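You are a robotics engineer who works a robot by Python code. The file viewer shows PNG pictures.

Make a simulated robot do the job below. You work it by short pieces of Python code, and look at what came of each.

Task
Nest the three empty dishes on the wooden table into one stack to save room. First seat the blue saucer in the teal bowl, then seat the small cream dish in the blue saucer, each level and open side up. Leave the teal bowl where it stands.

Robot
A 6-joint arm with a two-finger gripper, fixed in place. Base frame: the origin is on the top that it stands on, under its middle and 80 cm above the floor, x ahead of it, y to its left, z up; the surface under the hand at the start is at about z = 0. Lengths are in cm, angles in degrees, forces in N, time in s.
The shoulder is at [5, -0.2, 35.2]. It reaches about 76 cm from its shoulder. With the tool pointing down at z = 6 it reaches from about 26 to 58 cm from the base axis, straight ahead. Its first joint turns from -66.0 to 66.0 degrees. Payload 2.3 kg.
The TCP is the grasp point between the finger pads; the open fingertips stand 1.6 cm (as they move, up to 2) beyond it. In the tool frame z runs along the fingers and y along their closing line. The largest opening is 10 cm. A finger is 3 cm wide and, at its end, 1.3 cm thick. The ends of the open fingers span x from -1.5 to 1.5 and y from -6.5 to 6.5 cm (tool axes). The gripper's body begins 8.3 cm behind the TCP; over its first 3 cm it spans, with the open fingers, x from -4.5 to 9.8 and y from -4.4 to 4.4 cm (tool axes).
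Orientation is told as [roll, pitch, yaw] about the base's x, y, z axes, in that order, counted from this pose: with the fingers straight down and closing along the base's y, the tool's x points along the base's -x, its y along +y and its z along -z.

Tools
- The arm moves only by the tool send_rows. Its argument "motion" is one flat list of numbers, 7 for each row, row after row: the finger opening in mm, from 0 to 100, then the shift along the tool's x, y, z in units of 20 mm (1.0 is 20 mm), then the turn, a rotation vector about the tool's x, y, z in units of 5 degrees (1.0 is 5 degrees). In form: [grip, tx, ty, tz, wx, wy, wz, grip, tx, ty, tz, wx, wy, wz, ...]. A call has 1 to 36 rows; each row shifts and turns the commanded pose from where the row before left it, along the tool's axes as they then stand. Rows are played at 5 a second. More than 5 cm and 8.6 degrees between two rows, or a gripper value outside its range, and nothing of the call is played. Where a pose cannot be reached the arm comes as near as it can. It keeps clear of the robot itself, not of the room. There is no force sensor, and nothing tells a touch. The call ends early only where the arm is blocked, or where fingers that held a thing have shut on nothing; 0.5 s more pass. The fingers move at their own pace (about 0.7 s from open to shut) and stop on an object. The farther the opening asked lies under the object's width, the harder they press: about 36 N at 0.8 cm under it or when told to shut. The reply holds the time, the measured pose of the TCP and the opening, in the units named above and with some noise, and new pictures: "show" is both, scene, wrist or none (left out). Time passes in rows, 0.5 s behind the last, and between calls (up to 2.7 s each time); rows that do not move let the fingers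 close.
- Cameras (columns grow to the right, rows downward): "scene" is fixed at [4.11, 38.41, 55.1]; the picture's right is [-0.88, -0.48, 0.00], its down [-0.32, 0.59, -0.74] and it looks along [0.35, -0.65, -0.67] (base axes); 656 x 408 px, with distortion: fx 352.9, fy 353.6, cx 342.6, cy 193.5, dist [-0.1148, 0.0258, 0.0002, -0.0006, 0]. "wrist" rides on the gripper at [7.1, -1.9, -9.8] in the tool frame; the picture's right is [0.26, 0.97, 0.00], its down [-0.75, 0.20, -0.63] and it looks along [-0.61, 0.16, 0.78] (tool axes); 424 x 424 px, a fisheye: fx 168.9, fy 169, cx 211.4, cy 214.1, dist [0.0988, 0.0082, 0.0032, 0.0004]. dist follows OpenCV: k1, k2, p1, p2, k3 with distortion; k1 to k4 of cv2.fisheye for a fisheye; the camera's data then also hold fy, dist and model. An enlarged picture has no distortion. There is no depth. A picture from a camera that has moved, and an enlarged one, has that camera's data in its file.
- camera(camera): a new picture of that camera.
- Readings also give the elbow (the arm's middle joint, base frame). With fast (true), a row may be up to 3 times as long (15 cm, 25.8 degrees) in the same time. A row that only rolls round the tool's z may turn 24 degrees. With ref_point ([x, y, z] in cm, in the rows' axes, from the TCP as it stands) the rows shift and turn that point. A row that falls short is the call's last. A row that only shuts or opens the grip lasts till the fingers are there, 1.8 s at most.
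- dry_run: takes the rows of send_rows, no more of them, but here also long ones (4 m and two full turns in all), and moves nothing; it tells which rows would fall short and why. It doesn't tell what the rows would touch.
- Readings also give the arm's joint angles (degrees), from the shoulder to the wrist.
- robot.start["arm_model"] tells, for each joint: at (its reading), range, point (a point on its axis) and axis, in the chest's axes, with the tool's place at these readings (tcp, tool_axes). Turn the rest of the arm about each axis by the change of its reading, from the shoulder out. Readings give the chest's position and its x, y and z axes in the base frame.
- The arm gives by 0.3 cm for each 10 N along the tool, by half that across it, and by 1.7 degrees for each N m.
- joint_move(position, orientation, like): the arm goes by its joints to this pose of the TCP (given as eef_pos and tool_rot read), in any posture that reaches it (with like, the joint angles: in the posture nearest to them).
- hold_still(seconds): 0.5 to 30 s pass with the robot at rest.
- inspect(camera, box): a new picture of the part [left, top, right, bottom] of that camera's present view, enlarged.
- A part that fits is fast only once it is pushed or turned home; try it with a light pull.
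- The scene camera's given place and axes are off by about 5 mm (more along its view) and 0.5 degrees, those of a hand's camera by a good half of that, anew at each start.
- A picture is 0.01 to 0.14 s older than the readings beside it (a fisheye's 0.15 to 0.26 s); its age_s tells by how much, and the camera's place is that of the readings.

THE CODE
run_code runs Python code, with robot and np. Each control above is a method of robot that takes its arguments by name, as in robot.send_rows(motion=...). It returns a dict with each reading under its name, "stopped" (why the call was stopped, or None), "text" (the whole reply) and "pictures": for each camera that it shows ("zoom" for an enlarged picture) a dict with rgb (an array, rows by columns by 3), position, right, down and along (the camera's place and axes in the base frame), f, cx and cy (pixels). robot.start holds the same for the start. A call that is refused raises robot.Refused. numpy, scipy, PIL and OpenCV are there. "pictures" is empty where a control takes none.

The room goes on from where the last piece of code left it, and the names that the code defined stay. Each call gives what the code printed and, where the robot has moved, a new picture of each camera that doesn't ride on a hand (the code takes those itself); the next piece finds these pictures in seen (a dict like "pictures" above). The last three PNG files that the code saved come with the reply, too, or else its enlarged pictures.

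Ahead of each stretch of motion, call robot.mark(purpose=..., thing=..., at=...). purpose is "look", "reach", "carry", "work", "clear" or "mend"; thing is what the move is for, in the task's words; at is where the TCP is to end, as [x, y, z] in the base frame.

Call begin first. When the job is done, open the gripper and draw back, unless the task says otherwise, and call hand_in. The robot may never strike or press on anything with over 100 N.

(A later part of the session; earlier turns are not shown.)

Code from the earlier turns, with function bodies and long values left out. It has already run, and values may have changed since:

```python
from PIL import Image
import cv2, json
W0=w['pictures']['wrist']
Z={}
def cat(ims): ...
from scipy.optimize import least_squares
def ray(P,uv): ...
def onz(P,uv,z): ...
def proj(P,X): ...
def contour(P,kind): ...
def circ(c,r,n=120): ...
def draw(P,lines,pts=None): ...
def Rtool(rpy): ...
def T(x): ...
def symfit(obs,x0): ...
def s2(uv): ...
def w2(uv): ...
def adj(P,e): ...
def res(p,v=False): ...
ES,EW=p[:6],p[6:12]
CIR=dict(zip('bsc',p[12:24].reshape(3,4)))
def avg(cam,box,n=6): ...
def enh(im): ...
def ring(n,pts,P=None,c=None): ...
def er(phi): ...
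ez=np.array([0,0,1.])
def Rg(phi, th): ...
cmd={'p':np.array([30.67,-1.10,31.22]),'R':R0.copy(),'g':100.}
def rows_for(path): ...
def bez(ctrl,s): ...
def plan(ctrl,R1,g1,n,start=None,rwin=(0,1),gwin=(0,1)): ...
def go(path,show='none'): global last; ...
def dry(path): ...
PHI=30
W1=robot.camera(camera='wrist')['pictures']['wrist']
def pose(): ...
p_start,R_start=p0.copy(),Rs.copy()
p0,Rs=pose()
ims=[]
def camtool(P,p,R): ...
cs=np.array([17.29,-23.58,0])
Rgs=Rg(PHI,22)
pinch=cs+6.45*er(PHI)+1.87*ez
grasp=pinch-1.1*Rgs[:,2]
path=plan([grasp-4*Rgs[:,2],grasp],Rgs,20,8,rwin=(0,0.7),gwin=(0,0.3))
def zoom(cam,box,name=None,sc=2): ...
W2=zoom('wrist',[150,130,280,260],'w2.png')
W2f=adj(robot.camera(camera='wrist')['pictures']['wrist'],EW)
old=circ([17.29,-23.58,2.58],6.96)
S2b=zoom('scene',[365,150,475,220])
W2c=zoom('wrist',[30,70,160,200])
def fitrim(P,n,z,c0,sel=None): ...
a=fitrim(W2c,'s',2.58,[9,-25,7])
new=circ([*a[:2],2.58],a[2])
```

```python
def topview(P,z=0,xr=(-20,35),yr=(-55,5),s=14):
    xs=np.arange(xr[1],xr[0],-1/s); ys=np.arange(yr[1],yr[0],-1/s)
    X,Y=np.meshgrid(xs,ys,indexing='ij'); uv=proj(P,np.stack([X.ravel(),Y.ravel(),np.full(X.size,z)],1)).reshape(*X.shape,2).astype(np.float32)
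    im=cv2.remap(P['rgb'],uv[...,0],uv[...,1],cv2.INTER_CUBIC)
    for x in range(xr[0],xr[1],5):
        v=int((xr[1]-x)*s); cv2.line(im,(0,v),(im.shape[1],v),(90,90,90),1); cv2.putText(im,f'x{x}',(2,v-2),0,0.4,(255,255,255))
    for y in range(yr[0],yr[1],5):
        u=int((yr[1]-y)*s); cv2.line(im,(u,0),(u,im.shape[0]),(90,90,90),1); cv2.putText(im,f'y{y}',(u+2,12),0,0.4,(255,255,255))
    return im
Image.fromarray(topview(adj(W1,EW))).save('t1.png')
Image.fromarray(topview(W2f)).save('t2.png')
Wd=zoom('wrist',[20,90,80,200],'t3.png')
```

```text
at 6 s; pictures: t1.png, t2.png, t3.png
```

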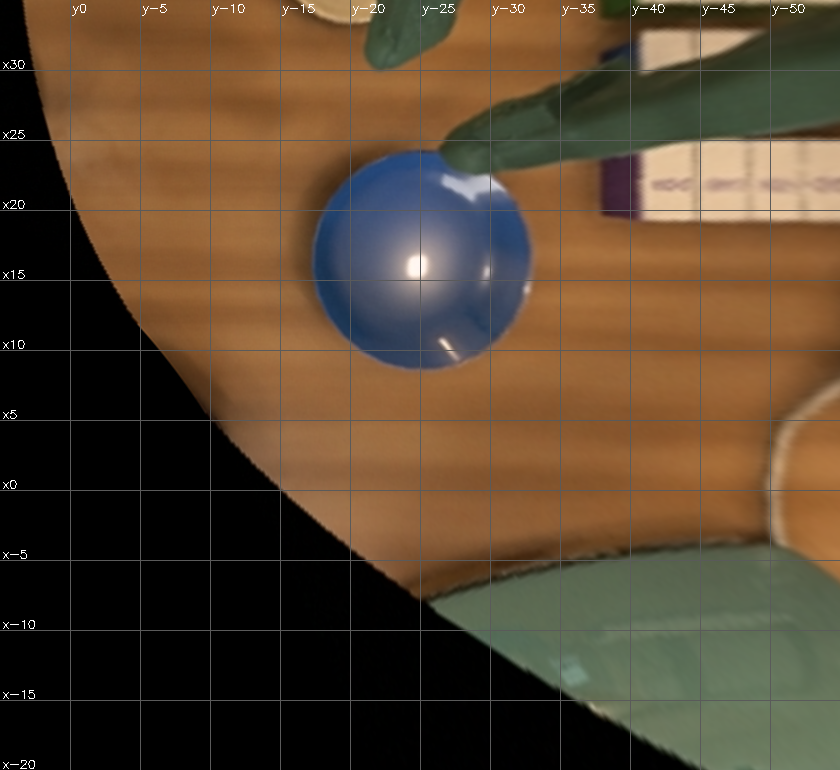

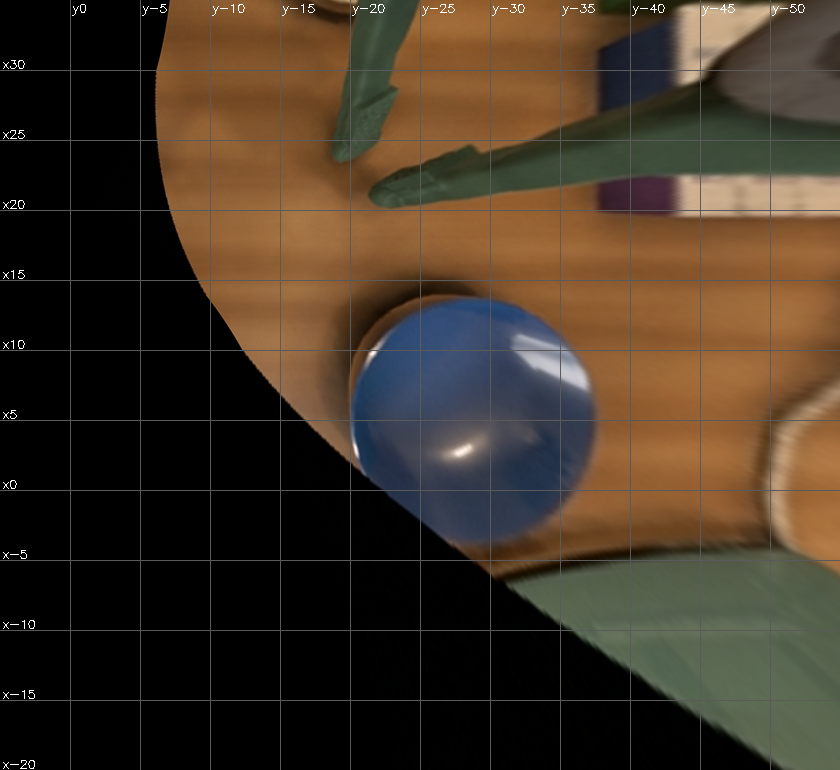

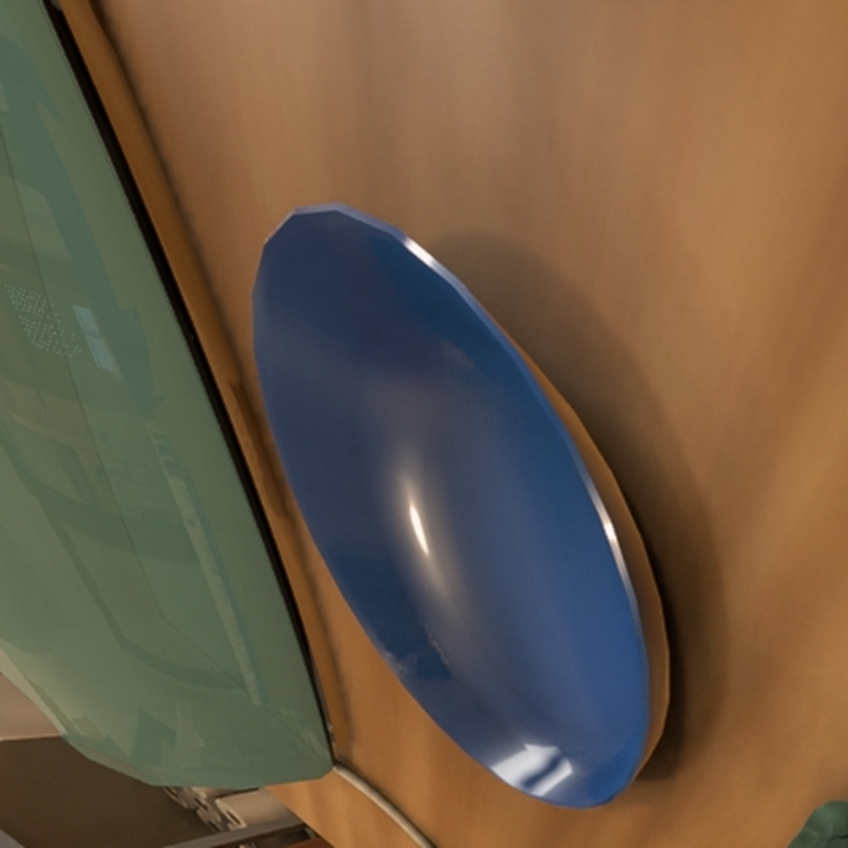

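```python
PHI=20
cs=np.array([8.42,-25.45,0])
Rgs=Rg(PHI,22)
pinch=cs+6.55*er(PHI)+1.87*ez
grasp=pinch-1.1*Rgs[:,2]
pre=grasp-2.2*Rgs[:,2]
path=plan([cmd['p']+3.5*ez-1.5*er(PHI),pre-3*Rgs[:,2],pre],Rgs,28,9,rwin=(0.1,0.8),gwin=(0.2,0.4))
dry(path+plan([grasp],Rgs,20,4,start=path[-1]))
for q,Q,g in path:
    tip=q+1.1*Q[:,2]-cs
    print(round(tip@er(PHI),2),round(tip@er(PHI+90),2),round(tip[2],2),round(g,1))
robot.mark(purpose='mend',thing='blue saucer',at=[float(x) for x in grasp.round(1)])
r=go(path)
S3=zoom('scene',[375,145,480,217],'s3.png')
W3=zoom('wrist',[80,75,260,260])
a=fitrim(W3,'s',2.58,[8.4,-25.5,7],sel=lambda c:np.linalg.norm(onz(W3,c,2.58)[:,:2]-cs[:2],axis=1)>6.5)
Image.fromarray(draw(W3,[circ([*a[:2],2.58],a[2])])).resize((848,848),Image.LANCZOS).save('w3.png')
```

```text
every row is in reach
15.18 -0.16 2.18 20.0
14.7 -0.15 2.95 20.0
13.78 -0.13 3.91 22.4
12.47 -0.1 4.77 28.0
10.92 -0.06 5.31 28.0
9.36 -0.03 5.37 28.0
8.13 -0.01 4.89 28.0
7.52 -0.0 4.22 28.0
7.37 -0.0 3.91 28.0
None clock: 7.8 | eef_pos: [15.9, -22.94, 4.87] | tool_rot: [-21.8, 0.0, -69.9] | finger_gap: 2.85 | joint angles: [41.0, 57.0, 0.0, 130.5, -79.9, 19.3, 110.1] | elbow: [23.75, -20.15, 49.22] | joints allow a turn about the tool's z of: [60.0, -280.0] | chest posit
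cmd [ 15.74 -22.79   4.93] [-22.   0. -70.]
s 2.58 [  8.43 -25.48   6.83] 0.013
at 8 s; pictures: scene, s3.png, w3.png
```

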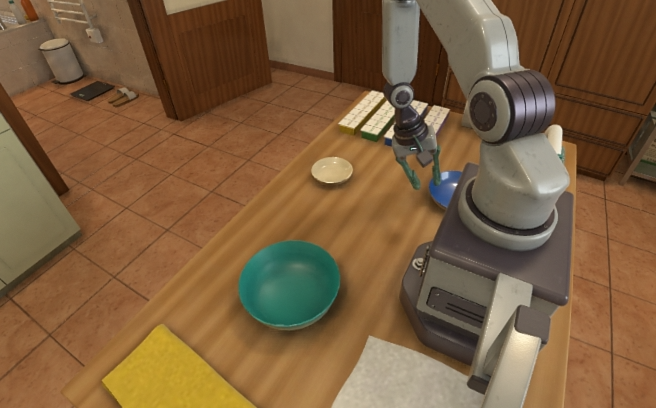

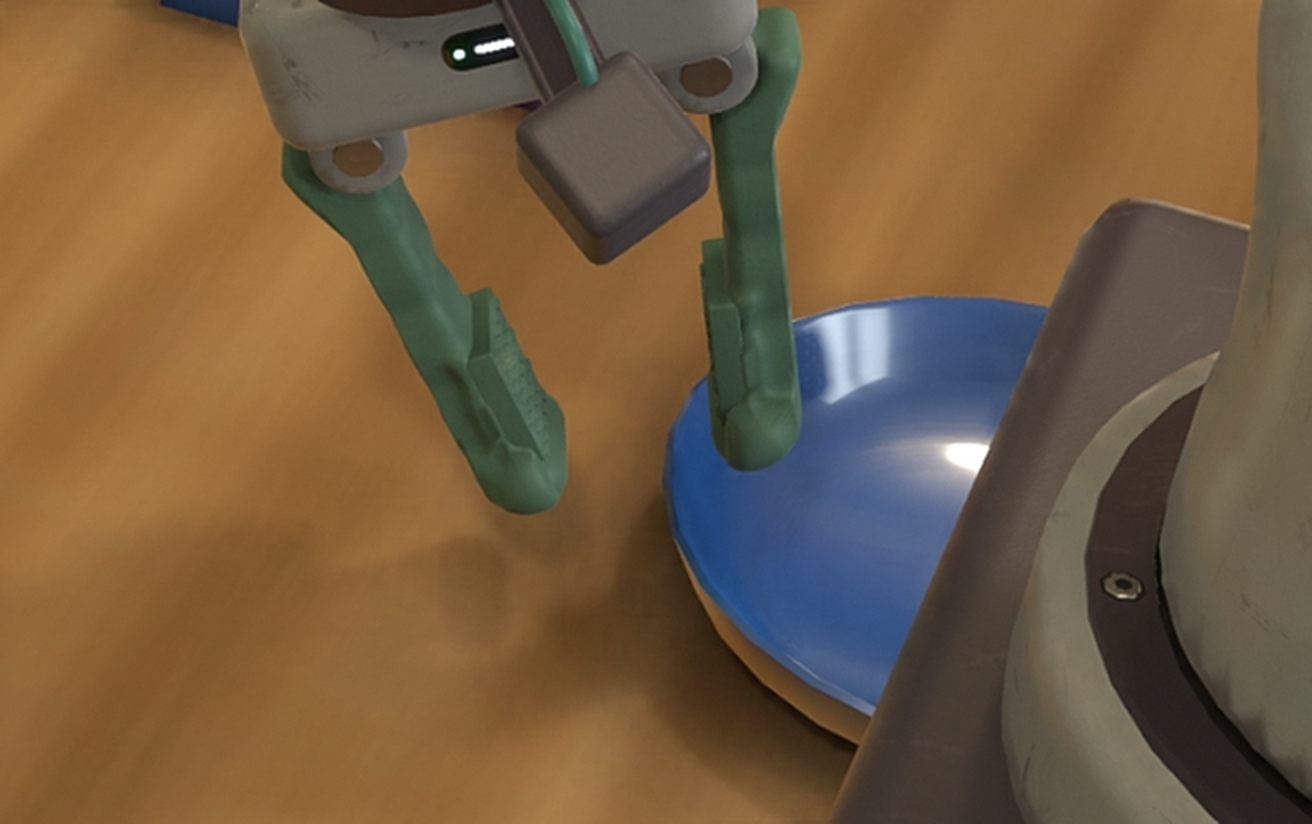

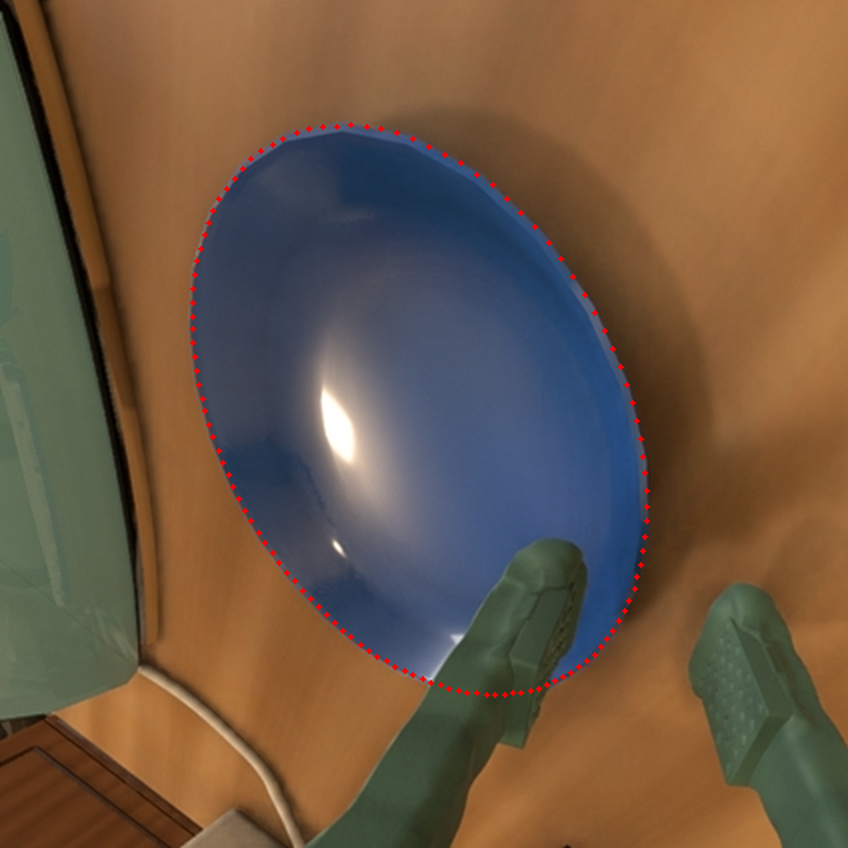

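```python
for z in (2.3,2.4,2.5): a=fitrim(W3,'s',z,[8.4,-25.5,7],sel=lambda c:np.linalg.norm(onz(W3,c,2.58)[:,:2]-cs[:2],axis=1)>6.5)
print(camtool(W3,*pose()),camtool(W3,cmd['p'],cmd['R']))
cs=np.array([8.38,-25.45,0])
pinch=cs+6.45*er(PHI)+1.80*ez
grasp=pinch-1.1*Rgs[:,2]
path=plan([grasp],Rgs,18,5,gwin=(0.4,0.9))
robot.mark(purpose='reach',thing='blue saucer',at=[float(x) for x in grasp.round(1)])
r=go(path)
S4=zoom('scene',[390,160,470,215],'s4.png')
W4=zoom('wrist',[80,70,260,260])
a=fitrim(W4,'s',2.5,[8.4,-25.5,7],sel=lambda c:np.linalg.norm(onz(W4,c,2.58)[:,:2]-cs[:2],axis=1)>6.5)
Image.fromarray(draw(W4,[circ([*a[:2],2.5],a[2])])).resize((848,848),Image.LANCZOS).save('w4.png')
W4b=zoom('wrist',[165,150,275,260],'w4b.png')
```

```text
s 2.3 [  8.27 -25.71   6.99] 0.014
s 2.4 [  8.33 -25.63   6.93] 0.013
s 2.5 [  8.39 -25.54   6.87] 0.013
[ 7.17 -1.93 -9.68] [ 6.97 -1.86 -9.65]
None clock: 9.2 | eef_pos: [14.9, -23.23, 2.67] | tool_rot: [-21.9, 0.1, -69.8] | finger_gap: 1.76 | joint angles: [42.7, 61.8, 0.0, 129.3, -92.2, 19.3, 121.2] | elbow: [23.64, -21.92, 46.74] | joints allow a turn about the tool's z of: [50.0, -290.0] | chest posit
cmd [ 14.83 -23.1    2.82] [-22.   0. -70.]
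s 2.5 [  8.3  -25.56   6.89] 0.016
at 9 s; pictures: scene, s4.png, w4.png, w4b.png
```

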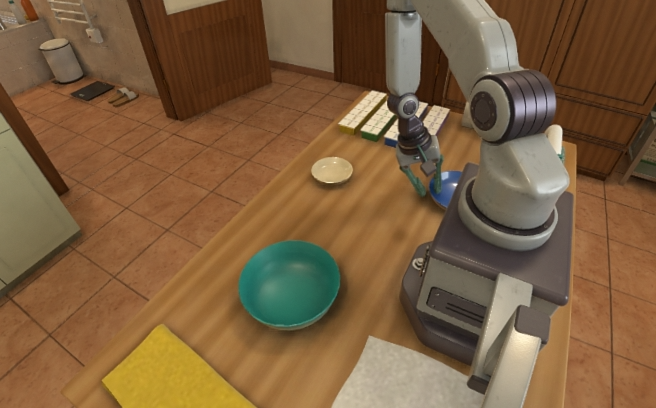

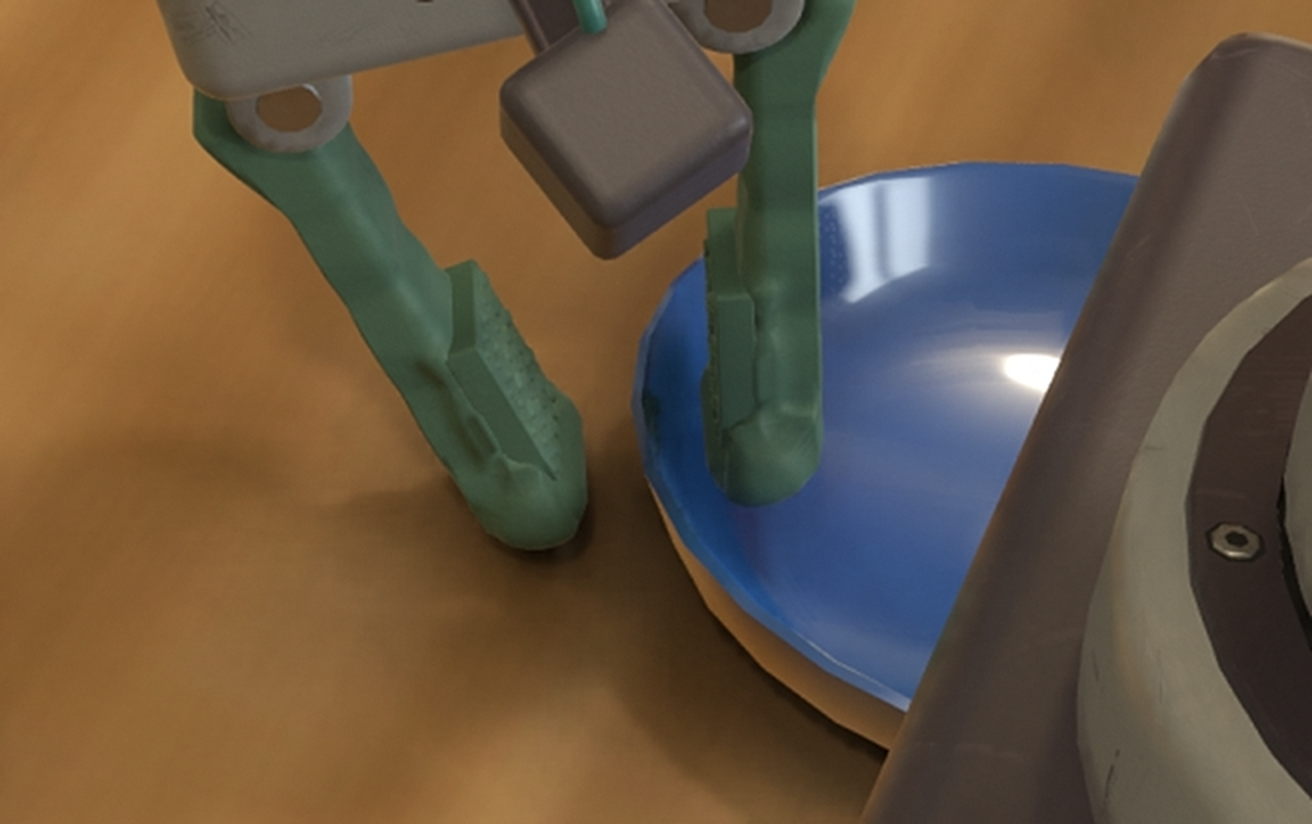

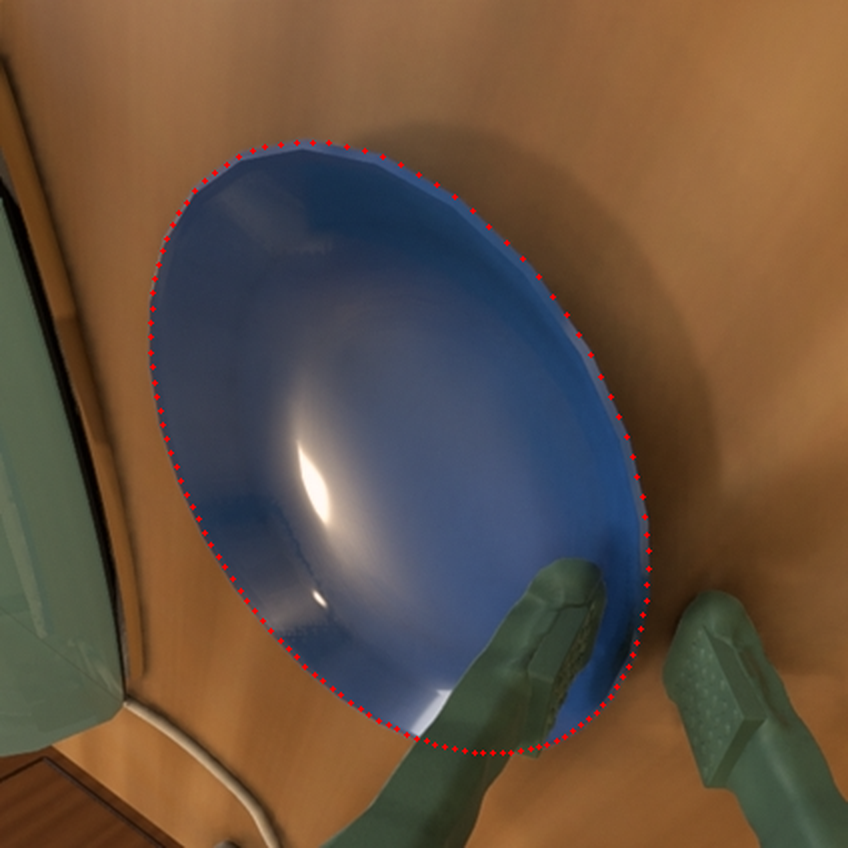

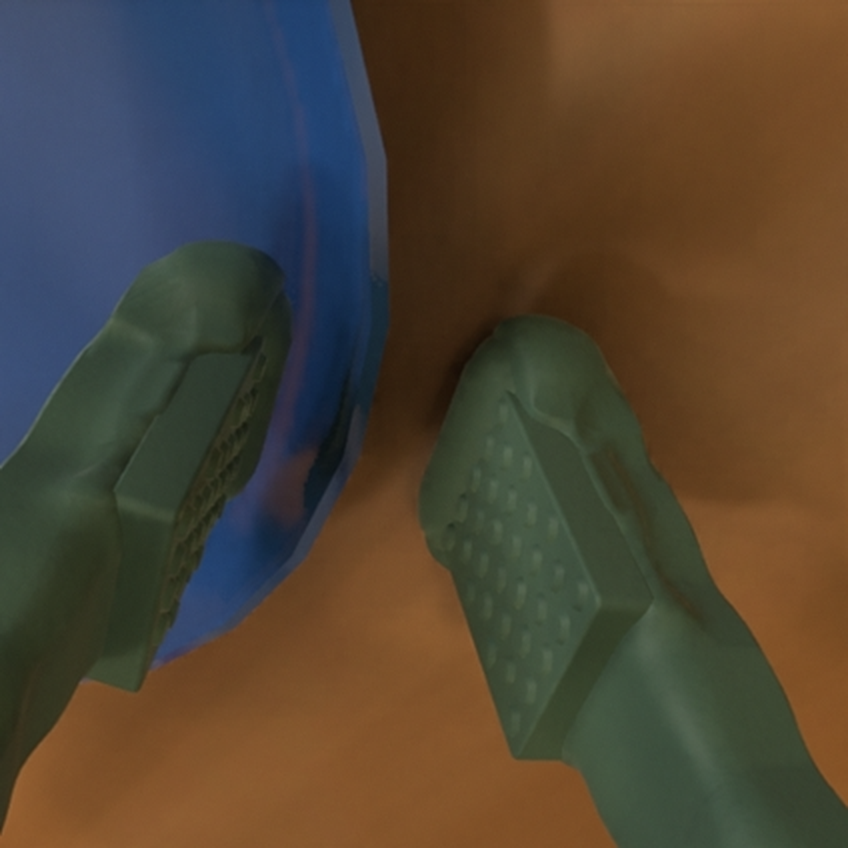

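```python
RAD={'s':6.93,'c':4.96,'b':8.44}
def fit3(P,n,c0,tol=0.6,n0=(0,0)):
    c=contour(P,n); h,w=P['rgb'].shape[:2]
    c=c[(c[:,0]>2)&(c[:,1]>2)&(c[:,0]<w-3)&(c[:,1]<h-3)]
    d=ray(P,c)
    def res(p,d):
        nn=np.array([p[3],p[4],1]); t=((p[:3]-P['position'])@nn)/(d@nn)
        return np.linalg.norm(P['position']+d*t[:,None]-p[:3],axis=1)-RAD[n]
    x=np.array([*c0,*n0],float)
    for fs in (0.3,0.1,0.03): x=least_squares(res,x,args=(d,),loss='cauchy',f_scale=fs).x
    k=abs(res(x,d))<0.1
    x=least_squares(res,x,args=(d[k],)).x
    nn=np.array([x[3],x[4],1]); nn/=np.linalg.norm(nn)
    print(n,'centre',x[:3].round(2),'tilt',np.degrees(np.arccos(nn[2])).round(1),'toward',np.degrees(np.arctan2(nn[1],nn[0])).round(0),'inl',k.mean().round(2),'rms',res(x,d[k]).std().round(3))
    return x[:3],nn
def circ3(c,nn,r,n=120):
    u=np.cross(nn,[1,0,0]); u/=np.linalg.norm(u); v=np.cross(nn,u); a=np.linspace(0,2*np.pi,n)
    return c+r*(np.cos(a)[:,None]*u+np.sin(a)[:,None]*v)
def inhand(c,nn):
    p,R=pose(); ct,nt=R.T@(c-p),R.T@nn
    print('in tool: centre',ct.round(2),'normal',nt.round(3),'beta',np.degrees(np.arctan2(-nt[1],-nt[2])).round(1)); return ct,nt
inhand(*fit3(W4,'s',[8.3,-25.5,2.5]))
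r=go([(cmd['p'],cmd['R'],0)])
S5=zoom('scene',[390,160,470,215],'s5.png')
W5=zoom('wrist',[80,70,260,260])
c,nn=fit3(W5,'s',[8.3,-25.5,2.5]); ct,nt=inhand(c,nn)
Image.fromarray(draw(W5,[circ3(c,nn,6.93)])).resize((848,848),Image.LANCZOS).save('w5.png')
W5b=zoom('wrist',[165,150,275,260],'w5b.png')
```

```text
s centre [  8.25 -25.63   2.42] tilt 0.2 toward 60.0 inl 0.76 rms 0.024
in tool: centre [ 0.04 -6.46  2.87] normal [ 0.004 -0.371 -0.929] beta 21.7
None clock: 9.8 | eef_pos: [14.9, -23.23, 2.66] | tool_rot: [-21.9, 0.1, -69.7] | finger_gap: 0.55 | joint angles: [42.7, 61.8, 0.0, 129.3, -92.3, 19.3, 121.2] | elbow: [23.64, -21.92, 46.74] | joints allow a turn about the tool's z of: [50.0, -290.0] | chest posit
cmd [ 14.83 -23.1    2.82] [-22.   0. -70.]
s centre [  8.65 -25.47   2.52] tilt 0.1 toward 13.0 inl 0.73 rms 0.024
in tool: centre [ 0.06 -6.11  2.61] normal [ 0.002 -0.371 -0.929] beta 21.8
at 10 s; pictures: scene, s5.png, w5.png, w5b.png
```

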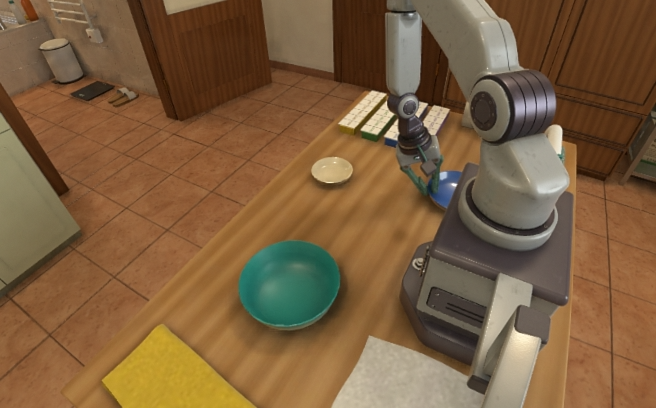

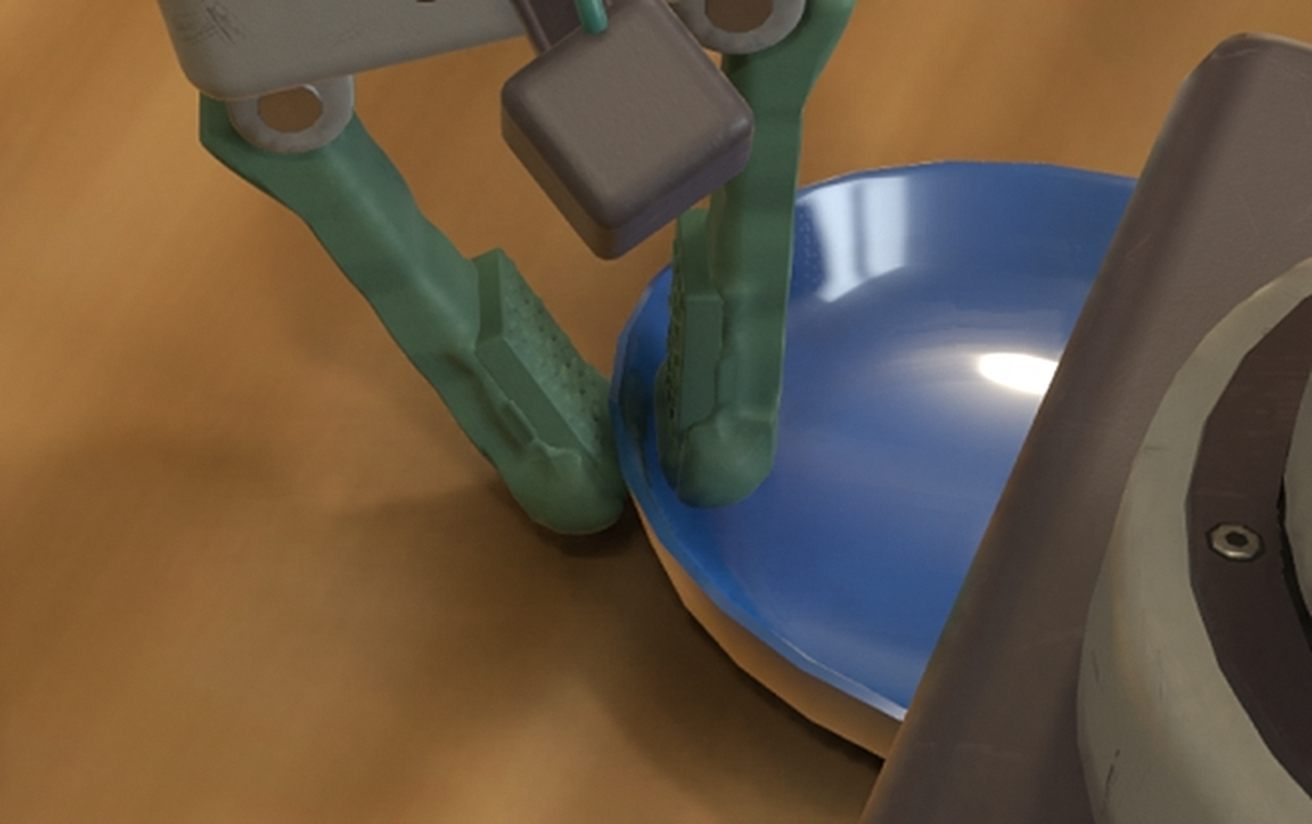

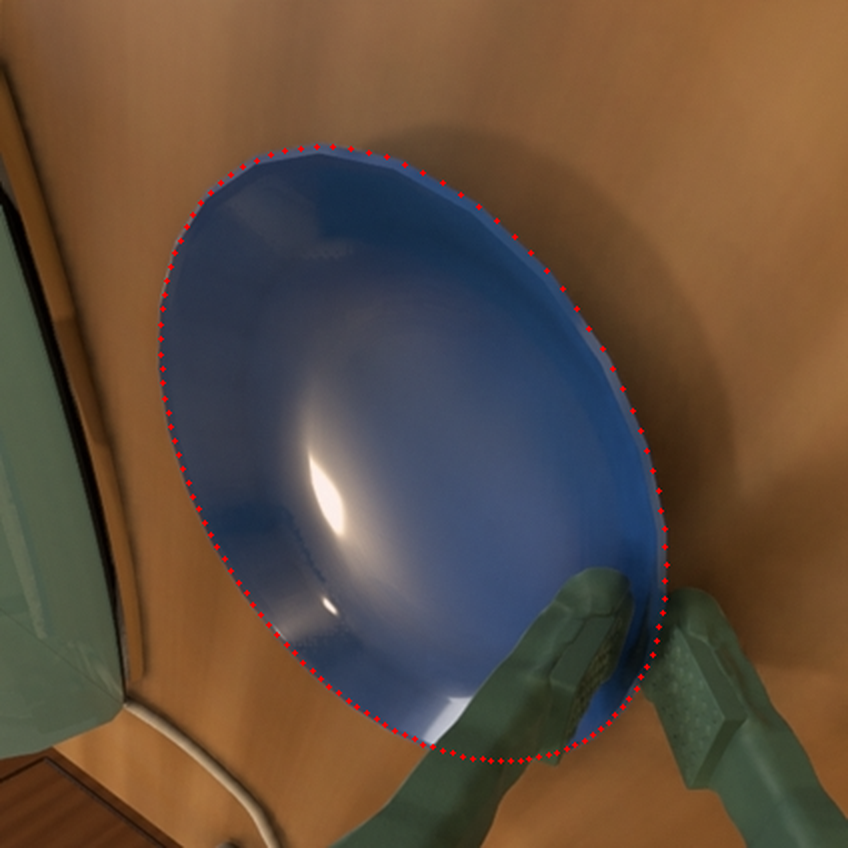

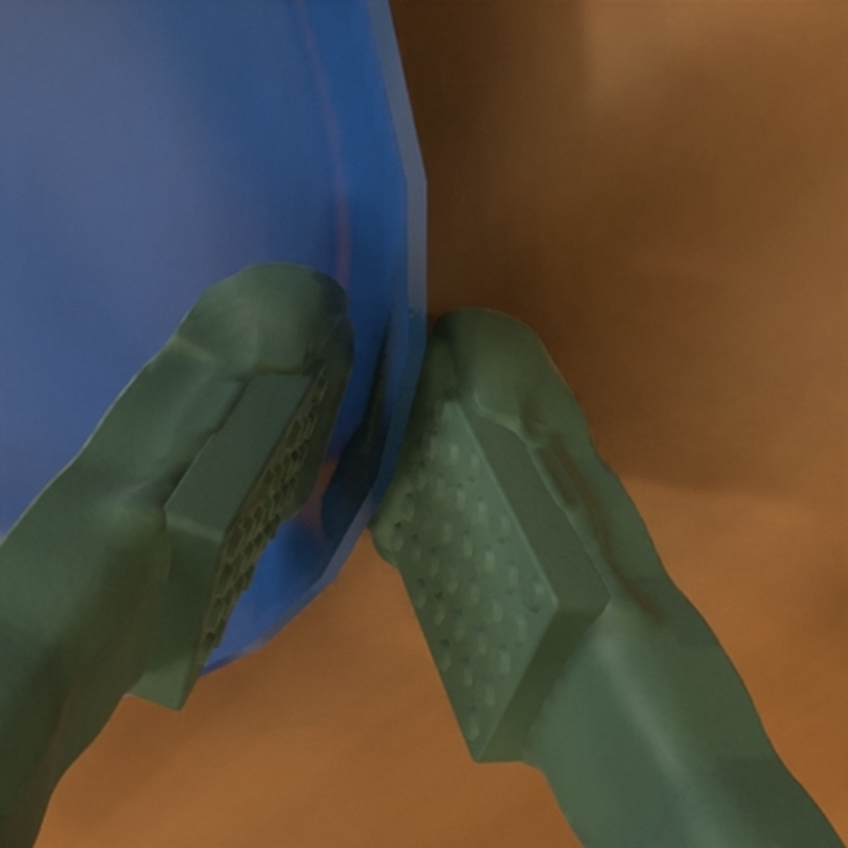

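```python
robot.mark(purpose='carry',thing='blue saucer',at=[27.9,19.0,5.2])
path=plan([cmd['p']+2.5*ez,cmd['p']+[2.0,0,4.2]],Rgs,0,6)
dry(path)
r=go(path)
def held(n,name=None,box=[80,70,260,270]):
    global ct,nt
    P=zoom('wrist',box); p,R=pose(); n0=R@nt
    c,nn=fit3(P,n,p+R@ct,n0=n0[:2]/n0[2]); ct,nt=inhand(c,nn)
    if name: Image.fromarray(draw(P,[circ3(c,nn,RAD[n])])).resize((848,848),Image.LANCZOS).save(name)
    return P,c,nn
held('s','w6.png')
S6=zoom('scene',[385,145,475,215],'s6.png')
```

```text
every row is in reach
None clock: 11.2 | eef_pos: [16.7, -23.25, 7.02] | tool_rot: [-22.0, -0.1, -69.8] | finger_gap: 0.51 | joint angles: [40.2, 52.8, 0.0, 130.0, -66.9, 20.8, 96.9] | elbow: [23.04, -19.52, 51.1] | joints allow a turn about the tool's z of: [70.0, -270.0] | chest posit
cmd [ 16.83 -23.1    7.02] [-22.   0. -70.]
s centre [ 10.5  -25.42   6.37] tilt 2.8 toward -162.0 inl 0.72 rms 0.033
in tool: centre [ 0.11 -5.85  3.07] normal [ 0.    -0.419 -0.908] beta 24.8
at 11 s; pictures: scene, w6.png, s6.png
```

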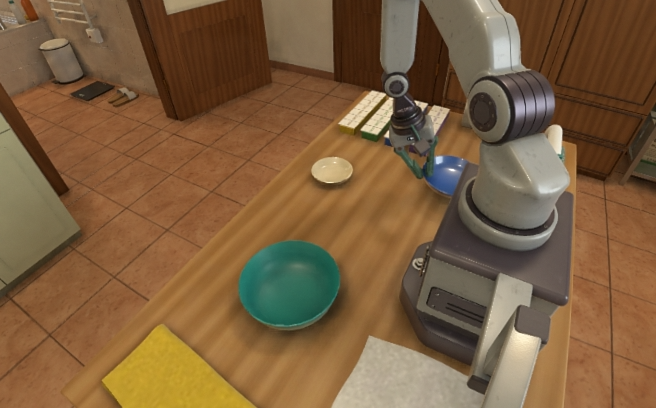

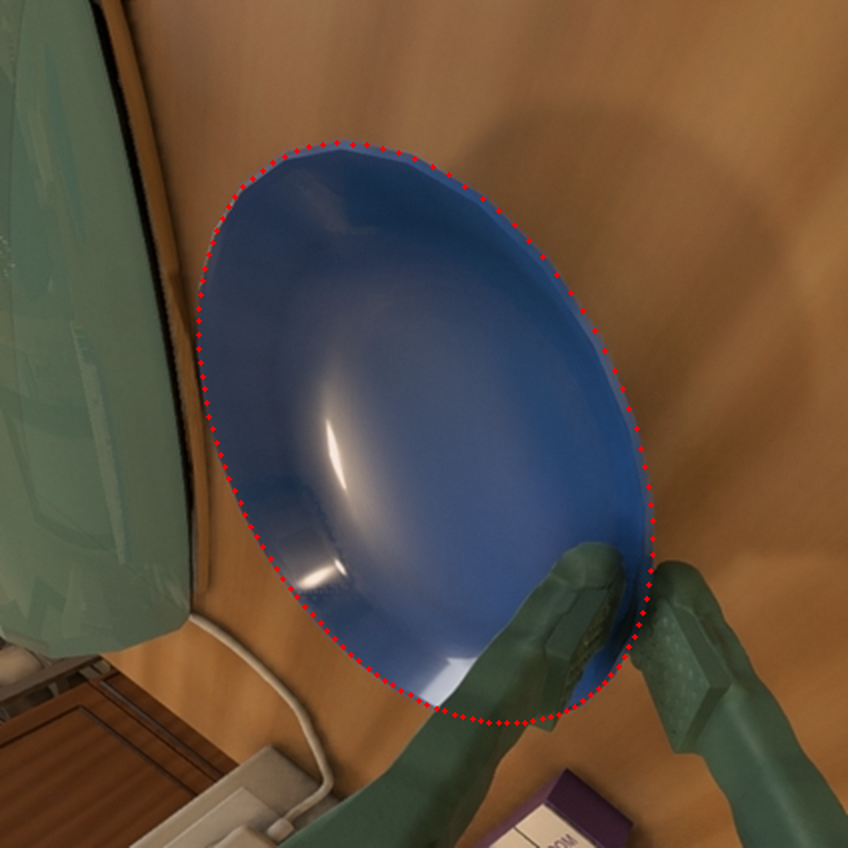

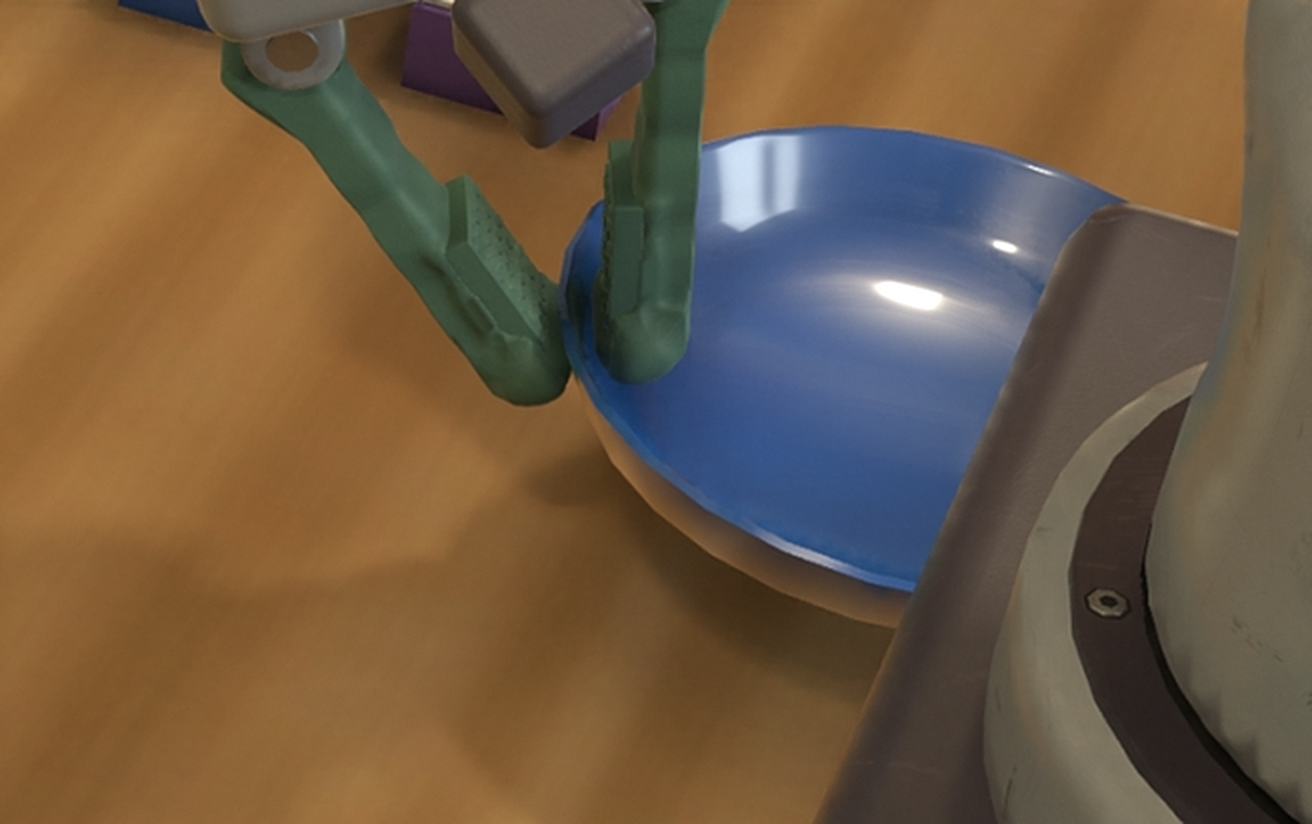

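```python
cb=np.array([*CIR['b'][:2],0]); PB=90
Rb=Rg(PB,18)
tgt=cb+[0,-0.4,9.3]-Rb@ct
path=plan([np.array([25,-20,12.]),np.array([35,0,13.]),tgt+[1,-3,2.0],tgt],Rb,0,20)
dry(path)
for q,Q,g in path: 
    c=q+Q@ct; print(c.round(1),np.hypot(*c[:2]).round(1),np.linalg.norm((c-cb)[:2]).round(1))
r=go(path)
P7,c,nn=held('s','w7.png',[70,60,280,280])
S7=zoom('scene',[200,200,370,345],'s7.png')
```

```text
every row is in reach
[ 10.9 -25.2   6.5] 27.5 41.8
[ 11.8 -25.    7. ] 27.6 41.3
[ 13.1 -24.4   7.6] 27.7 40.3
[ 14.7 -23.5   8.3] 27.7 38.8
[ 16.5 -22.    8.9] 27.5 36.9
[ 18.3 -20.2   9.6] 27.3 34.6
[ 20.2 -17.9  10.1] 27.0 31.9
[ 22.  -15.4  10.5] 26.8 29.0
[ 23.6 -12.5  10.8] 26.7 25.9
[25.  -9.4 11. ] 26.7 22.7
[26.2 -6.3 11.2] 26.9 19.4
[27.1 -3.1 11.2] 27.3 16.1
[27.7  0.  11.1] 27.7 13.0
[28.1  3.  11. ] 28.3 10.0
[28.3  5.7 10.8] 28.9 7.3
[28.3  8.1 10.5] 29.5 5.0
[28.2 10.  10.2] 29.9 3.0
[28.  11.5  9.8] 30.3 1.6
[27.9 12.4  9.5] 30.5 0.7
[27.9 12.6  9.3] 30.6 0.4
None clock: 15.8 | eef_pos: [27.91, 19.18, 10.51] | tool_rot: [-18.0, 0.1, 0.0] | finger_gap: 0.51 | joint angles: [-42.7, 47.8, 0.0, 116.0, -25.8, 31.4, 66.6] | elbow: [21.03, 19.41, 53.15] | joints allow a turn about the tool's z of: [100.0, -240.0] | chest posit
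cmd [27.99 19.15 10.41] [-18.   0.  -0.]
s centre [27.71 12.75  9.33] tilt 7.3 toward -93.0 inl 0.69 rms 0.03
in tool: centre [ 0.2  -5.75  3.11] normal [ 0.008 -0.427 -0.904] beta 25.3
at 16 s; pictures: scene, w7.png, s7.png
```

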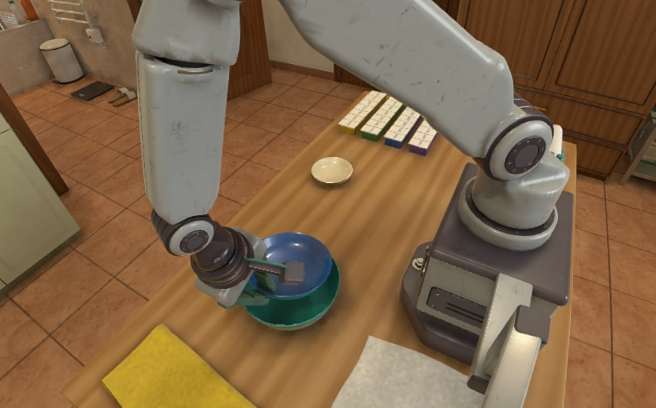

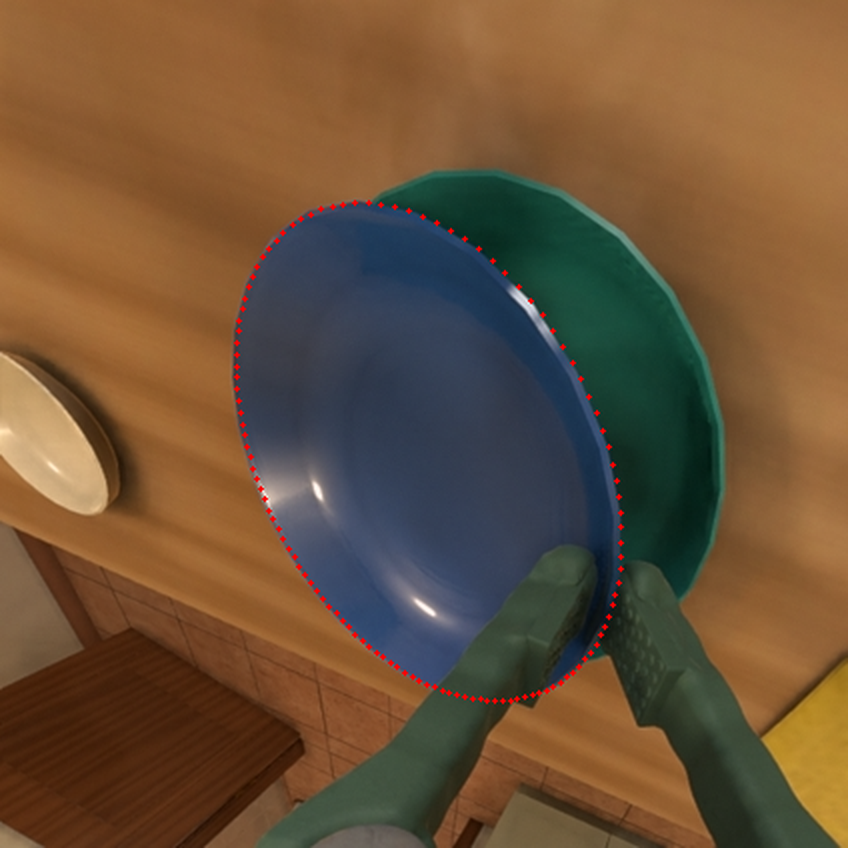

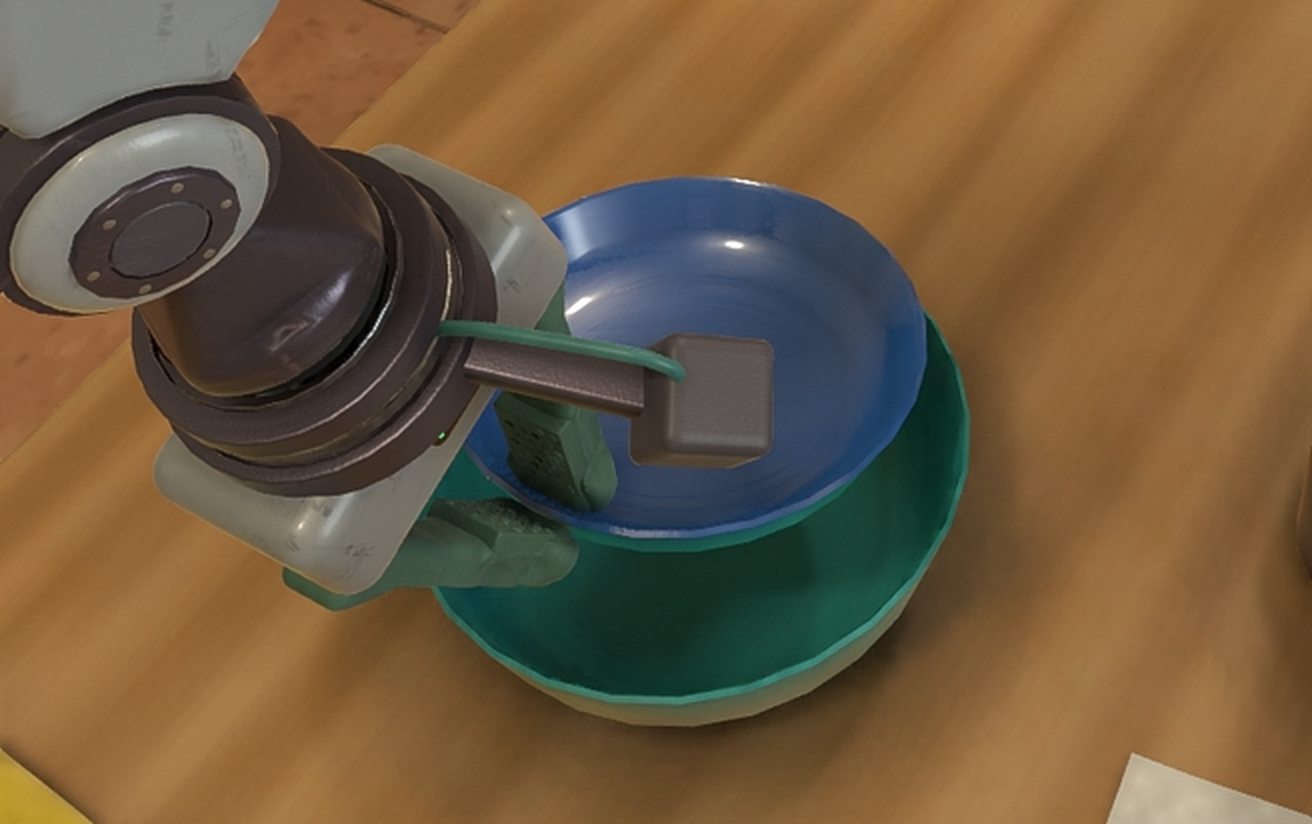

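```python
for z in (5.0,5.13,5.3):
    b7=fitrim(P7,'b',z,[27.9,13,8.4],sel=lambda c:np.linalg.norm(onz(P7,c,5.13)[:,:2]-cb[:2],axis=1)>8.05)
fit3(S7,'s',c,n0=nn[:2]); fitrim(S7,'b',5.13,[27.9,13,8.4],sel=lambda c:np.linalg.norm(onz(S7,c,5.13)[:,:2]-cb[:2],axis=1)>8.05)
print(camtool(P7,*pose()))
p5=np.array([14.9,-23.23,2.66]); R5=Rtool([-21.9,0.1,-69.7]); print(camtool(W5b,p5,R5))
def ontoolx(P,p,R,uv,x):
    o=R.T@(P['position']-p); d=ray(P,s2(uv))@R; return (o+d*((x-o[0])/d[:,0])[:,None]).round(2)
for x in (0.9,1.3):
    print(ontoolx(W5b,p5,R5,[(440,318),(470,308),(520,325),(545,352),(575,420),(610,465),(660,560),(700,612),(750,700),(790,780)],x)[:,1:].tolist())
print(ontoolx(W5b,p5,R5,[(557,612),(455,400),(220,530),(310,375)],1.0),ontoolx(W5b,p5,R5,[(477,760),(180,708)],-1.0))
```

```text
b 5.0 [37.52  2.71 21.7 ] 2.393
b 5.13 [37.38  2.86 21.51] 2.373
b 5.3 [37.19  3.06 21.27] 2.346
s centre [27.67 12.67  9.59] tilt 7.8 toward -94.0 inl 0.5 rms 0.038
b 5.13 [28.24 13.15  8.82] 0.185
[ 7.24 -1.73 -9.61]
[ 7.14 -1.97 -9.76]
[[0.64, 1.54], [1.0, 1.91], [1.57, 1.8], [1.8, 1.34], [1.96, 0.15], [2.22, -0.49], [2.47, -1.78], [2.71, -2.36], [2.92, -3.29], [3.03, -4.04]]
[[0.47, 0.81], [0.81, 1.16], [1.34, 1.05], [1.56, 0.63], [1.71, -0.48], [1.95, -1.09], [2.19, -2.29], [2.41, -2.83], [2.6, -3.71], [2.71, -4.41]]
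[[ 1.    1.33 -2.83]
 [ 1.    0.66 -0.13]
 [ 1.   -1.39 -2.65]
 [ 1.   -0.76 -0.25]] [[-1.    1.34 -2.73]
 [-1.   -1.35 -2.73]]
at 16 s; pictures: none, as the robot has not moved
```

```python
pts=[(432,173),(497,171),(562,190),(624,231),(675,290),(710,362),(724,440),(721,518),(698,585)]
for z in (4.9,5.13,5.3):
    q=onz(P7,s2(pts),z)[:,:2]
    t=least_squares(lambda p:np.linalg.norm(q-p[:2],axis=1)-p[2],[28,13,8.4]); t2=least_squares(lambda p:np.linalg.norm(q-p[:2],axis=1)-8.47,[28,13])
    print(z,t.x.round(2),t2.x.round(2),t2.fun.std().round(3))
pts=[(463,628),(510,664),(567,690),(632,704),(700,706),(767,692),(830,667),(882,629),(927,582),(957,529),(970,472),(970,415),(955,360)]
q=onz(S7,s2(pts),5.13)[:,:2]; print(least_squares(lambda p:np.linalg.norm(q-p[:2],axis=1)-8.47,[28,13]).x)
fit3(adj(Z['wb'],EW),'b',CIR['b'][:3])
# side section
FB=np.array([[0.5,1.4],[0.95,1.8],[1.45,1.65],[1.7,1.1],[1.85,0.1],[2.1,-0.6],[2.35,-1.9],[2.6,-2.6],[2.85,-4.2]])
FBd=np.concatenate([np.linspace(a,b,12) for a,b in zip(FB[:-1],FB[1:])])
def rin(z,fl=0.4): return np.interp(z,[fl,2.25,5.15],[5.5,7.40,8.2])
def sect(th,r,z,rim=(0.45,0.12),beta=25.3,fl=0.4):
    t=np.radians(th); ey=np.array([np.cos(t),-np.sin(t)]); ezz=np.array([-np.sin(t),-np.cos(t)])
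    o=np.array([r,z]); F=o+FBd[:,:1]*ey+FBd[:,1:]*ezz
    k=F[:,1]<5.15; cf=(rin(F[k,1])-np.hypot(F[k,0],1.2)).min() if k.any() else 9
    a=np.radians(beta-th); u=np.array([np.cos(a),np.sin(a)]); v=np.array([-np.sin(a),np.cos(a)])
    nr=o+rim[0]*ey+rim[1]*ezz; c=nr-6.95*u
    far=c-6.95*u; mid=c-6.28*u-1.45*v; foot=c-4.6*u-2.55*v
    hb=lambda r: np.interp(abs(r),[0,5.5,7.4,8.2],[fl,fl,2.25,5.15])
    return dict(finger=round(cf,2),far=round(rin(far[1])+far[0],2),farz=round(far[1]-hb(far[0]),2),mid=round(mid[1]-hb(mid[0]),2),foot=round(foot[1]-hb(foot[0]),2),c=c.round(2),nr=nr.round(2))
for th in (10,13,16,19,22):
    for z in (5.6,5.3,5.0,4.7):
        r=6.0; r+=sect(th,r,z)['finger']-0.15
        print(th,z,round(r,2),sect(th,r,z))
```

```text
4.9 [27.89 13.28  8.6 ] [27.76 13.37] 0.047
5.13 [27.78 13.39  8.48] [27.78 13.39] 0.038
5.3 [27.7  13.47  8.38] [27.79 13.41] 0.041
[27.67234391 13.05695212]
b centre [27.89 13.04  5.14] tilt 0.2 toward 25.0 inl 1.0 rms 0.022
10 5.6 6.17 {'finger': np.float64(0.15), 'far': np.float64(0.06), 'farz': np.float64(0.06), 'mid': np.float64(-0.16), 'foot': np.float64(-0.5), 'c': array([-0.11,  3.57]), 'nr': array([6.59, 5.4 ])}
10 5.3 6.01 {'finger': np.float64(0.15), 'far': np.float64(-0.41), 'farz': np.float64(-0.4), 'mid': np.float64(-0.62), 'foot': np.float64(-0.8), 'c': array([-0.27,  3.27]), 'nr': array([6.43, 5.1 ])}
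10 5.0 5.84 {'finger': np.float64(0.15), 'far': np.float64(-0.89), 'farz': np.float64(-0.87), 'mid': np.float64(-1.09), 'foot': np.float64(-1.1), 'c': array([-0.44,  2.97]), 'nr': array([6.26, 4.8 ])}
10 4.7 5.72 {'finger': np.float64(0.14), 'far': np.float64(-1.32), 'farz': np.float64(-1.28), 'mid': np.float64(-1.5), 'foot': np.float64(-1.4), 'c': array([-0.56,  2.67]), 'nr': array([6.14, 4.5 ])}
13 5.6 6.14 {'finger': np.float64(0.15), 'far': np.float64(0.42), 'farz': np.float64(0.53), 'mid': np.float64(0.2), 'foot': np.float64(0.03), 'c': array([-0.24,  3.9 ]), 'nr': array([6.55, 5.38])}
13 5.3 5.96 {'finger': np.float64(0.15), 'far': np.float64(0.06), 'farz': np.float64(0.06), 'mid': np.float64(-0.28), 'foot': np.float64(-0.27), 'c': array([-0.42,  3.6 ]), 'nr': array([6.37, 5.08])}
13 5.0 5.77 {'finger': np.float64(0.15), 'far': np.float64(-0.44), 'farz': np.float64(-0.43), 'mid': np.float64(-0.76), 'foot': np.float64(-0.57), 'c': array([-0.61,  3.3 ]), 'nr': array([6.18, 4.78])}
13 4.7 5.63 {'finger': np.float64(0.15), 'far': np.float64(-0.89), 'farz': np.float64(-1.23), 'mid': np.float64(-1.2), 'foot': np.float64(-0.87), 'c': array([-0.75,  3.  ]), 'nr': array([6.04, 4.48])}
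16 5.6 6.12 {'finger': np.float64(0.15), 'far': np.float64(0.44), 'farz': np.float64(1.06), 'mid': np.float64(0.61), 'foot': np.float64(0.58), 'c': array([-0.34,  4.24]), 'nr': array([6.52, 5.36])}
16 5.3 5.89 {'finger': np.float64(0.15), 'far': np.float64(0.13), 'farz': np.float64(0.46), 'mid': np.float64(0.09), 'foot': np.float64(0.28), 'c': array([-0.57,  3.94]), 'nr': array([6.29, 5.06])}
16 5.0 5.71 {'finger': np.float64(0.15), 'far': np.float64(-0.13), 'farz': np.float64(-0.49), 'mid': np.float64(-0.39), 'foot': np.float64(-0.02), 'c': array([-0.75,  3.64]), 'nr': array([6.11, 4.76])}
16 4.7 5.56 {'finger': np.float64(0.14), 'far': np.float64(-0.39), 'farz': np.float64(-1.33), 'mid': np.float64(-0.83), 'foot': np.float64(-0.32), 'c': array([-0.9 ,  3.34]), 'nr': array([5.96, 4.46])}
19 5.6 6.06 {'finger': np.float64(0.15), 'far': np.float64(0.46), 'farz': np.float64(1.59), 'mid': np.float64(1.03), 'foot': np.float64(1.14), 'c': array([-0.46,  4.58]), 'nr': array([6.45, 5.34])}
19 5.3 5.82 {'finger': np.float64(0.15), 'far': np.float64(0.14), 'farz': np.float64(0.5), 'mid': np.float64(0.5), 'foot': np.float64(0.84), 'c': array([-0.7 ,  4.28]), 'nr': array([6.21, 5.04])}
19 5.0 5.65 {'finger': np.float64(0.14), 'far': np.float64(-0.11), 'farz': np.float64(-0.41), 'mid': np.float64(0.03), 'foot': np.float64(0.54), 'c': array([-0.87,  3.98]), 'nr': array([6.04, 4.74])}
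19 4.7 5.47 {'finger': np.float64(0.15), 'far': np.float64(-0.38), 'farz': np.float64(-1.36), 'mid': np.float64(-0.44), 'foot': np.float64(0.24), 'c': array([-1.05,  3.68]), 'nr': array([5.86, 4.44])}
22 5.6 6.0 {'finger': np.float64(0.15), 'far': np.float64(0.52), 'farz': np.float64(1.89), 'mid': np.float64(1.49), 'foot': np.float64(1.71), 'c': array([-0.57,  4.92]), 'nr': array([6.37, 5.32])}
22 5.3 5.77 {'finger': np.float64(0.15), 'far': np.float64(0.21), 'farz': np.float64(0.76), 'mid': np.float64(0.97), 'foot': np.float64(1.41), 'c': array([-0.8 ,  4.62]), 'nr': array([6.14, 5.02])}
22 5.0 5.58 {'finger': np.float64(0.14), 'far': np.float64(-0.06), 'farz': np.float64(-0.23), 'mid': np.float64(0.48), 'foot': np.float64(1.11), 'c': array([-0.99,  4.32]), 'nr': array([5.95, 4.72])}
22 4.7 5.38 {'finger': np.float64(0.15), 'far': np.float64(-0.35), 'farz': np.float64(-1.26), 'mid': np.float64(-0.01), 'foot': np.float64(0.68), 'c': array([-1.19,  4.02]), 'nr': array([5.75, 4.42])}
at 16 s; pictures: none, as the robot has not moved
```

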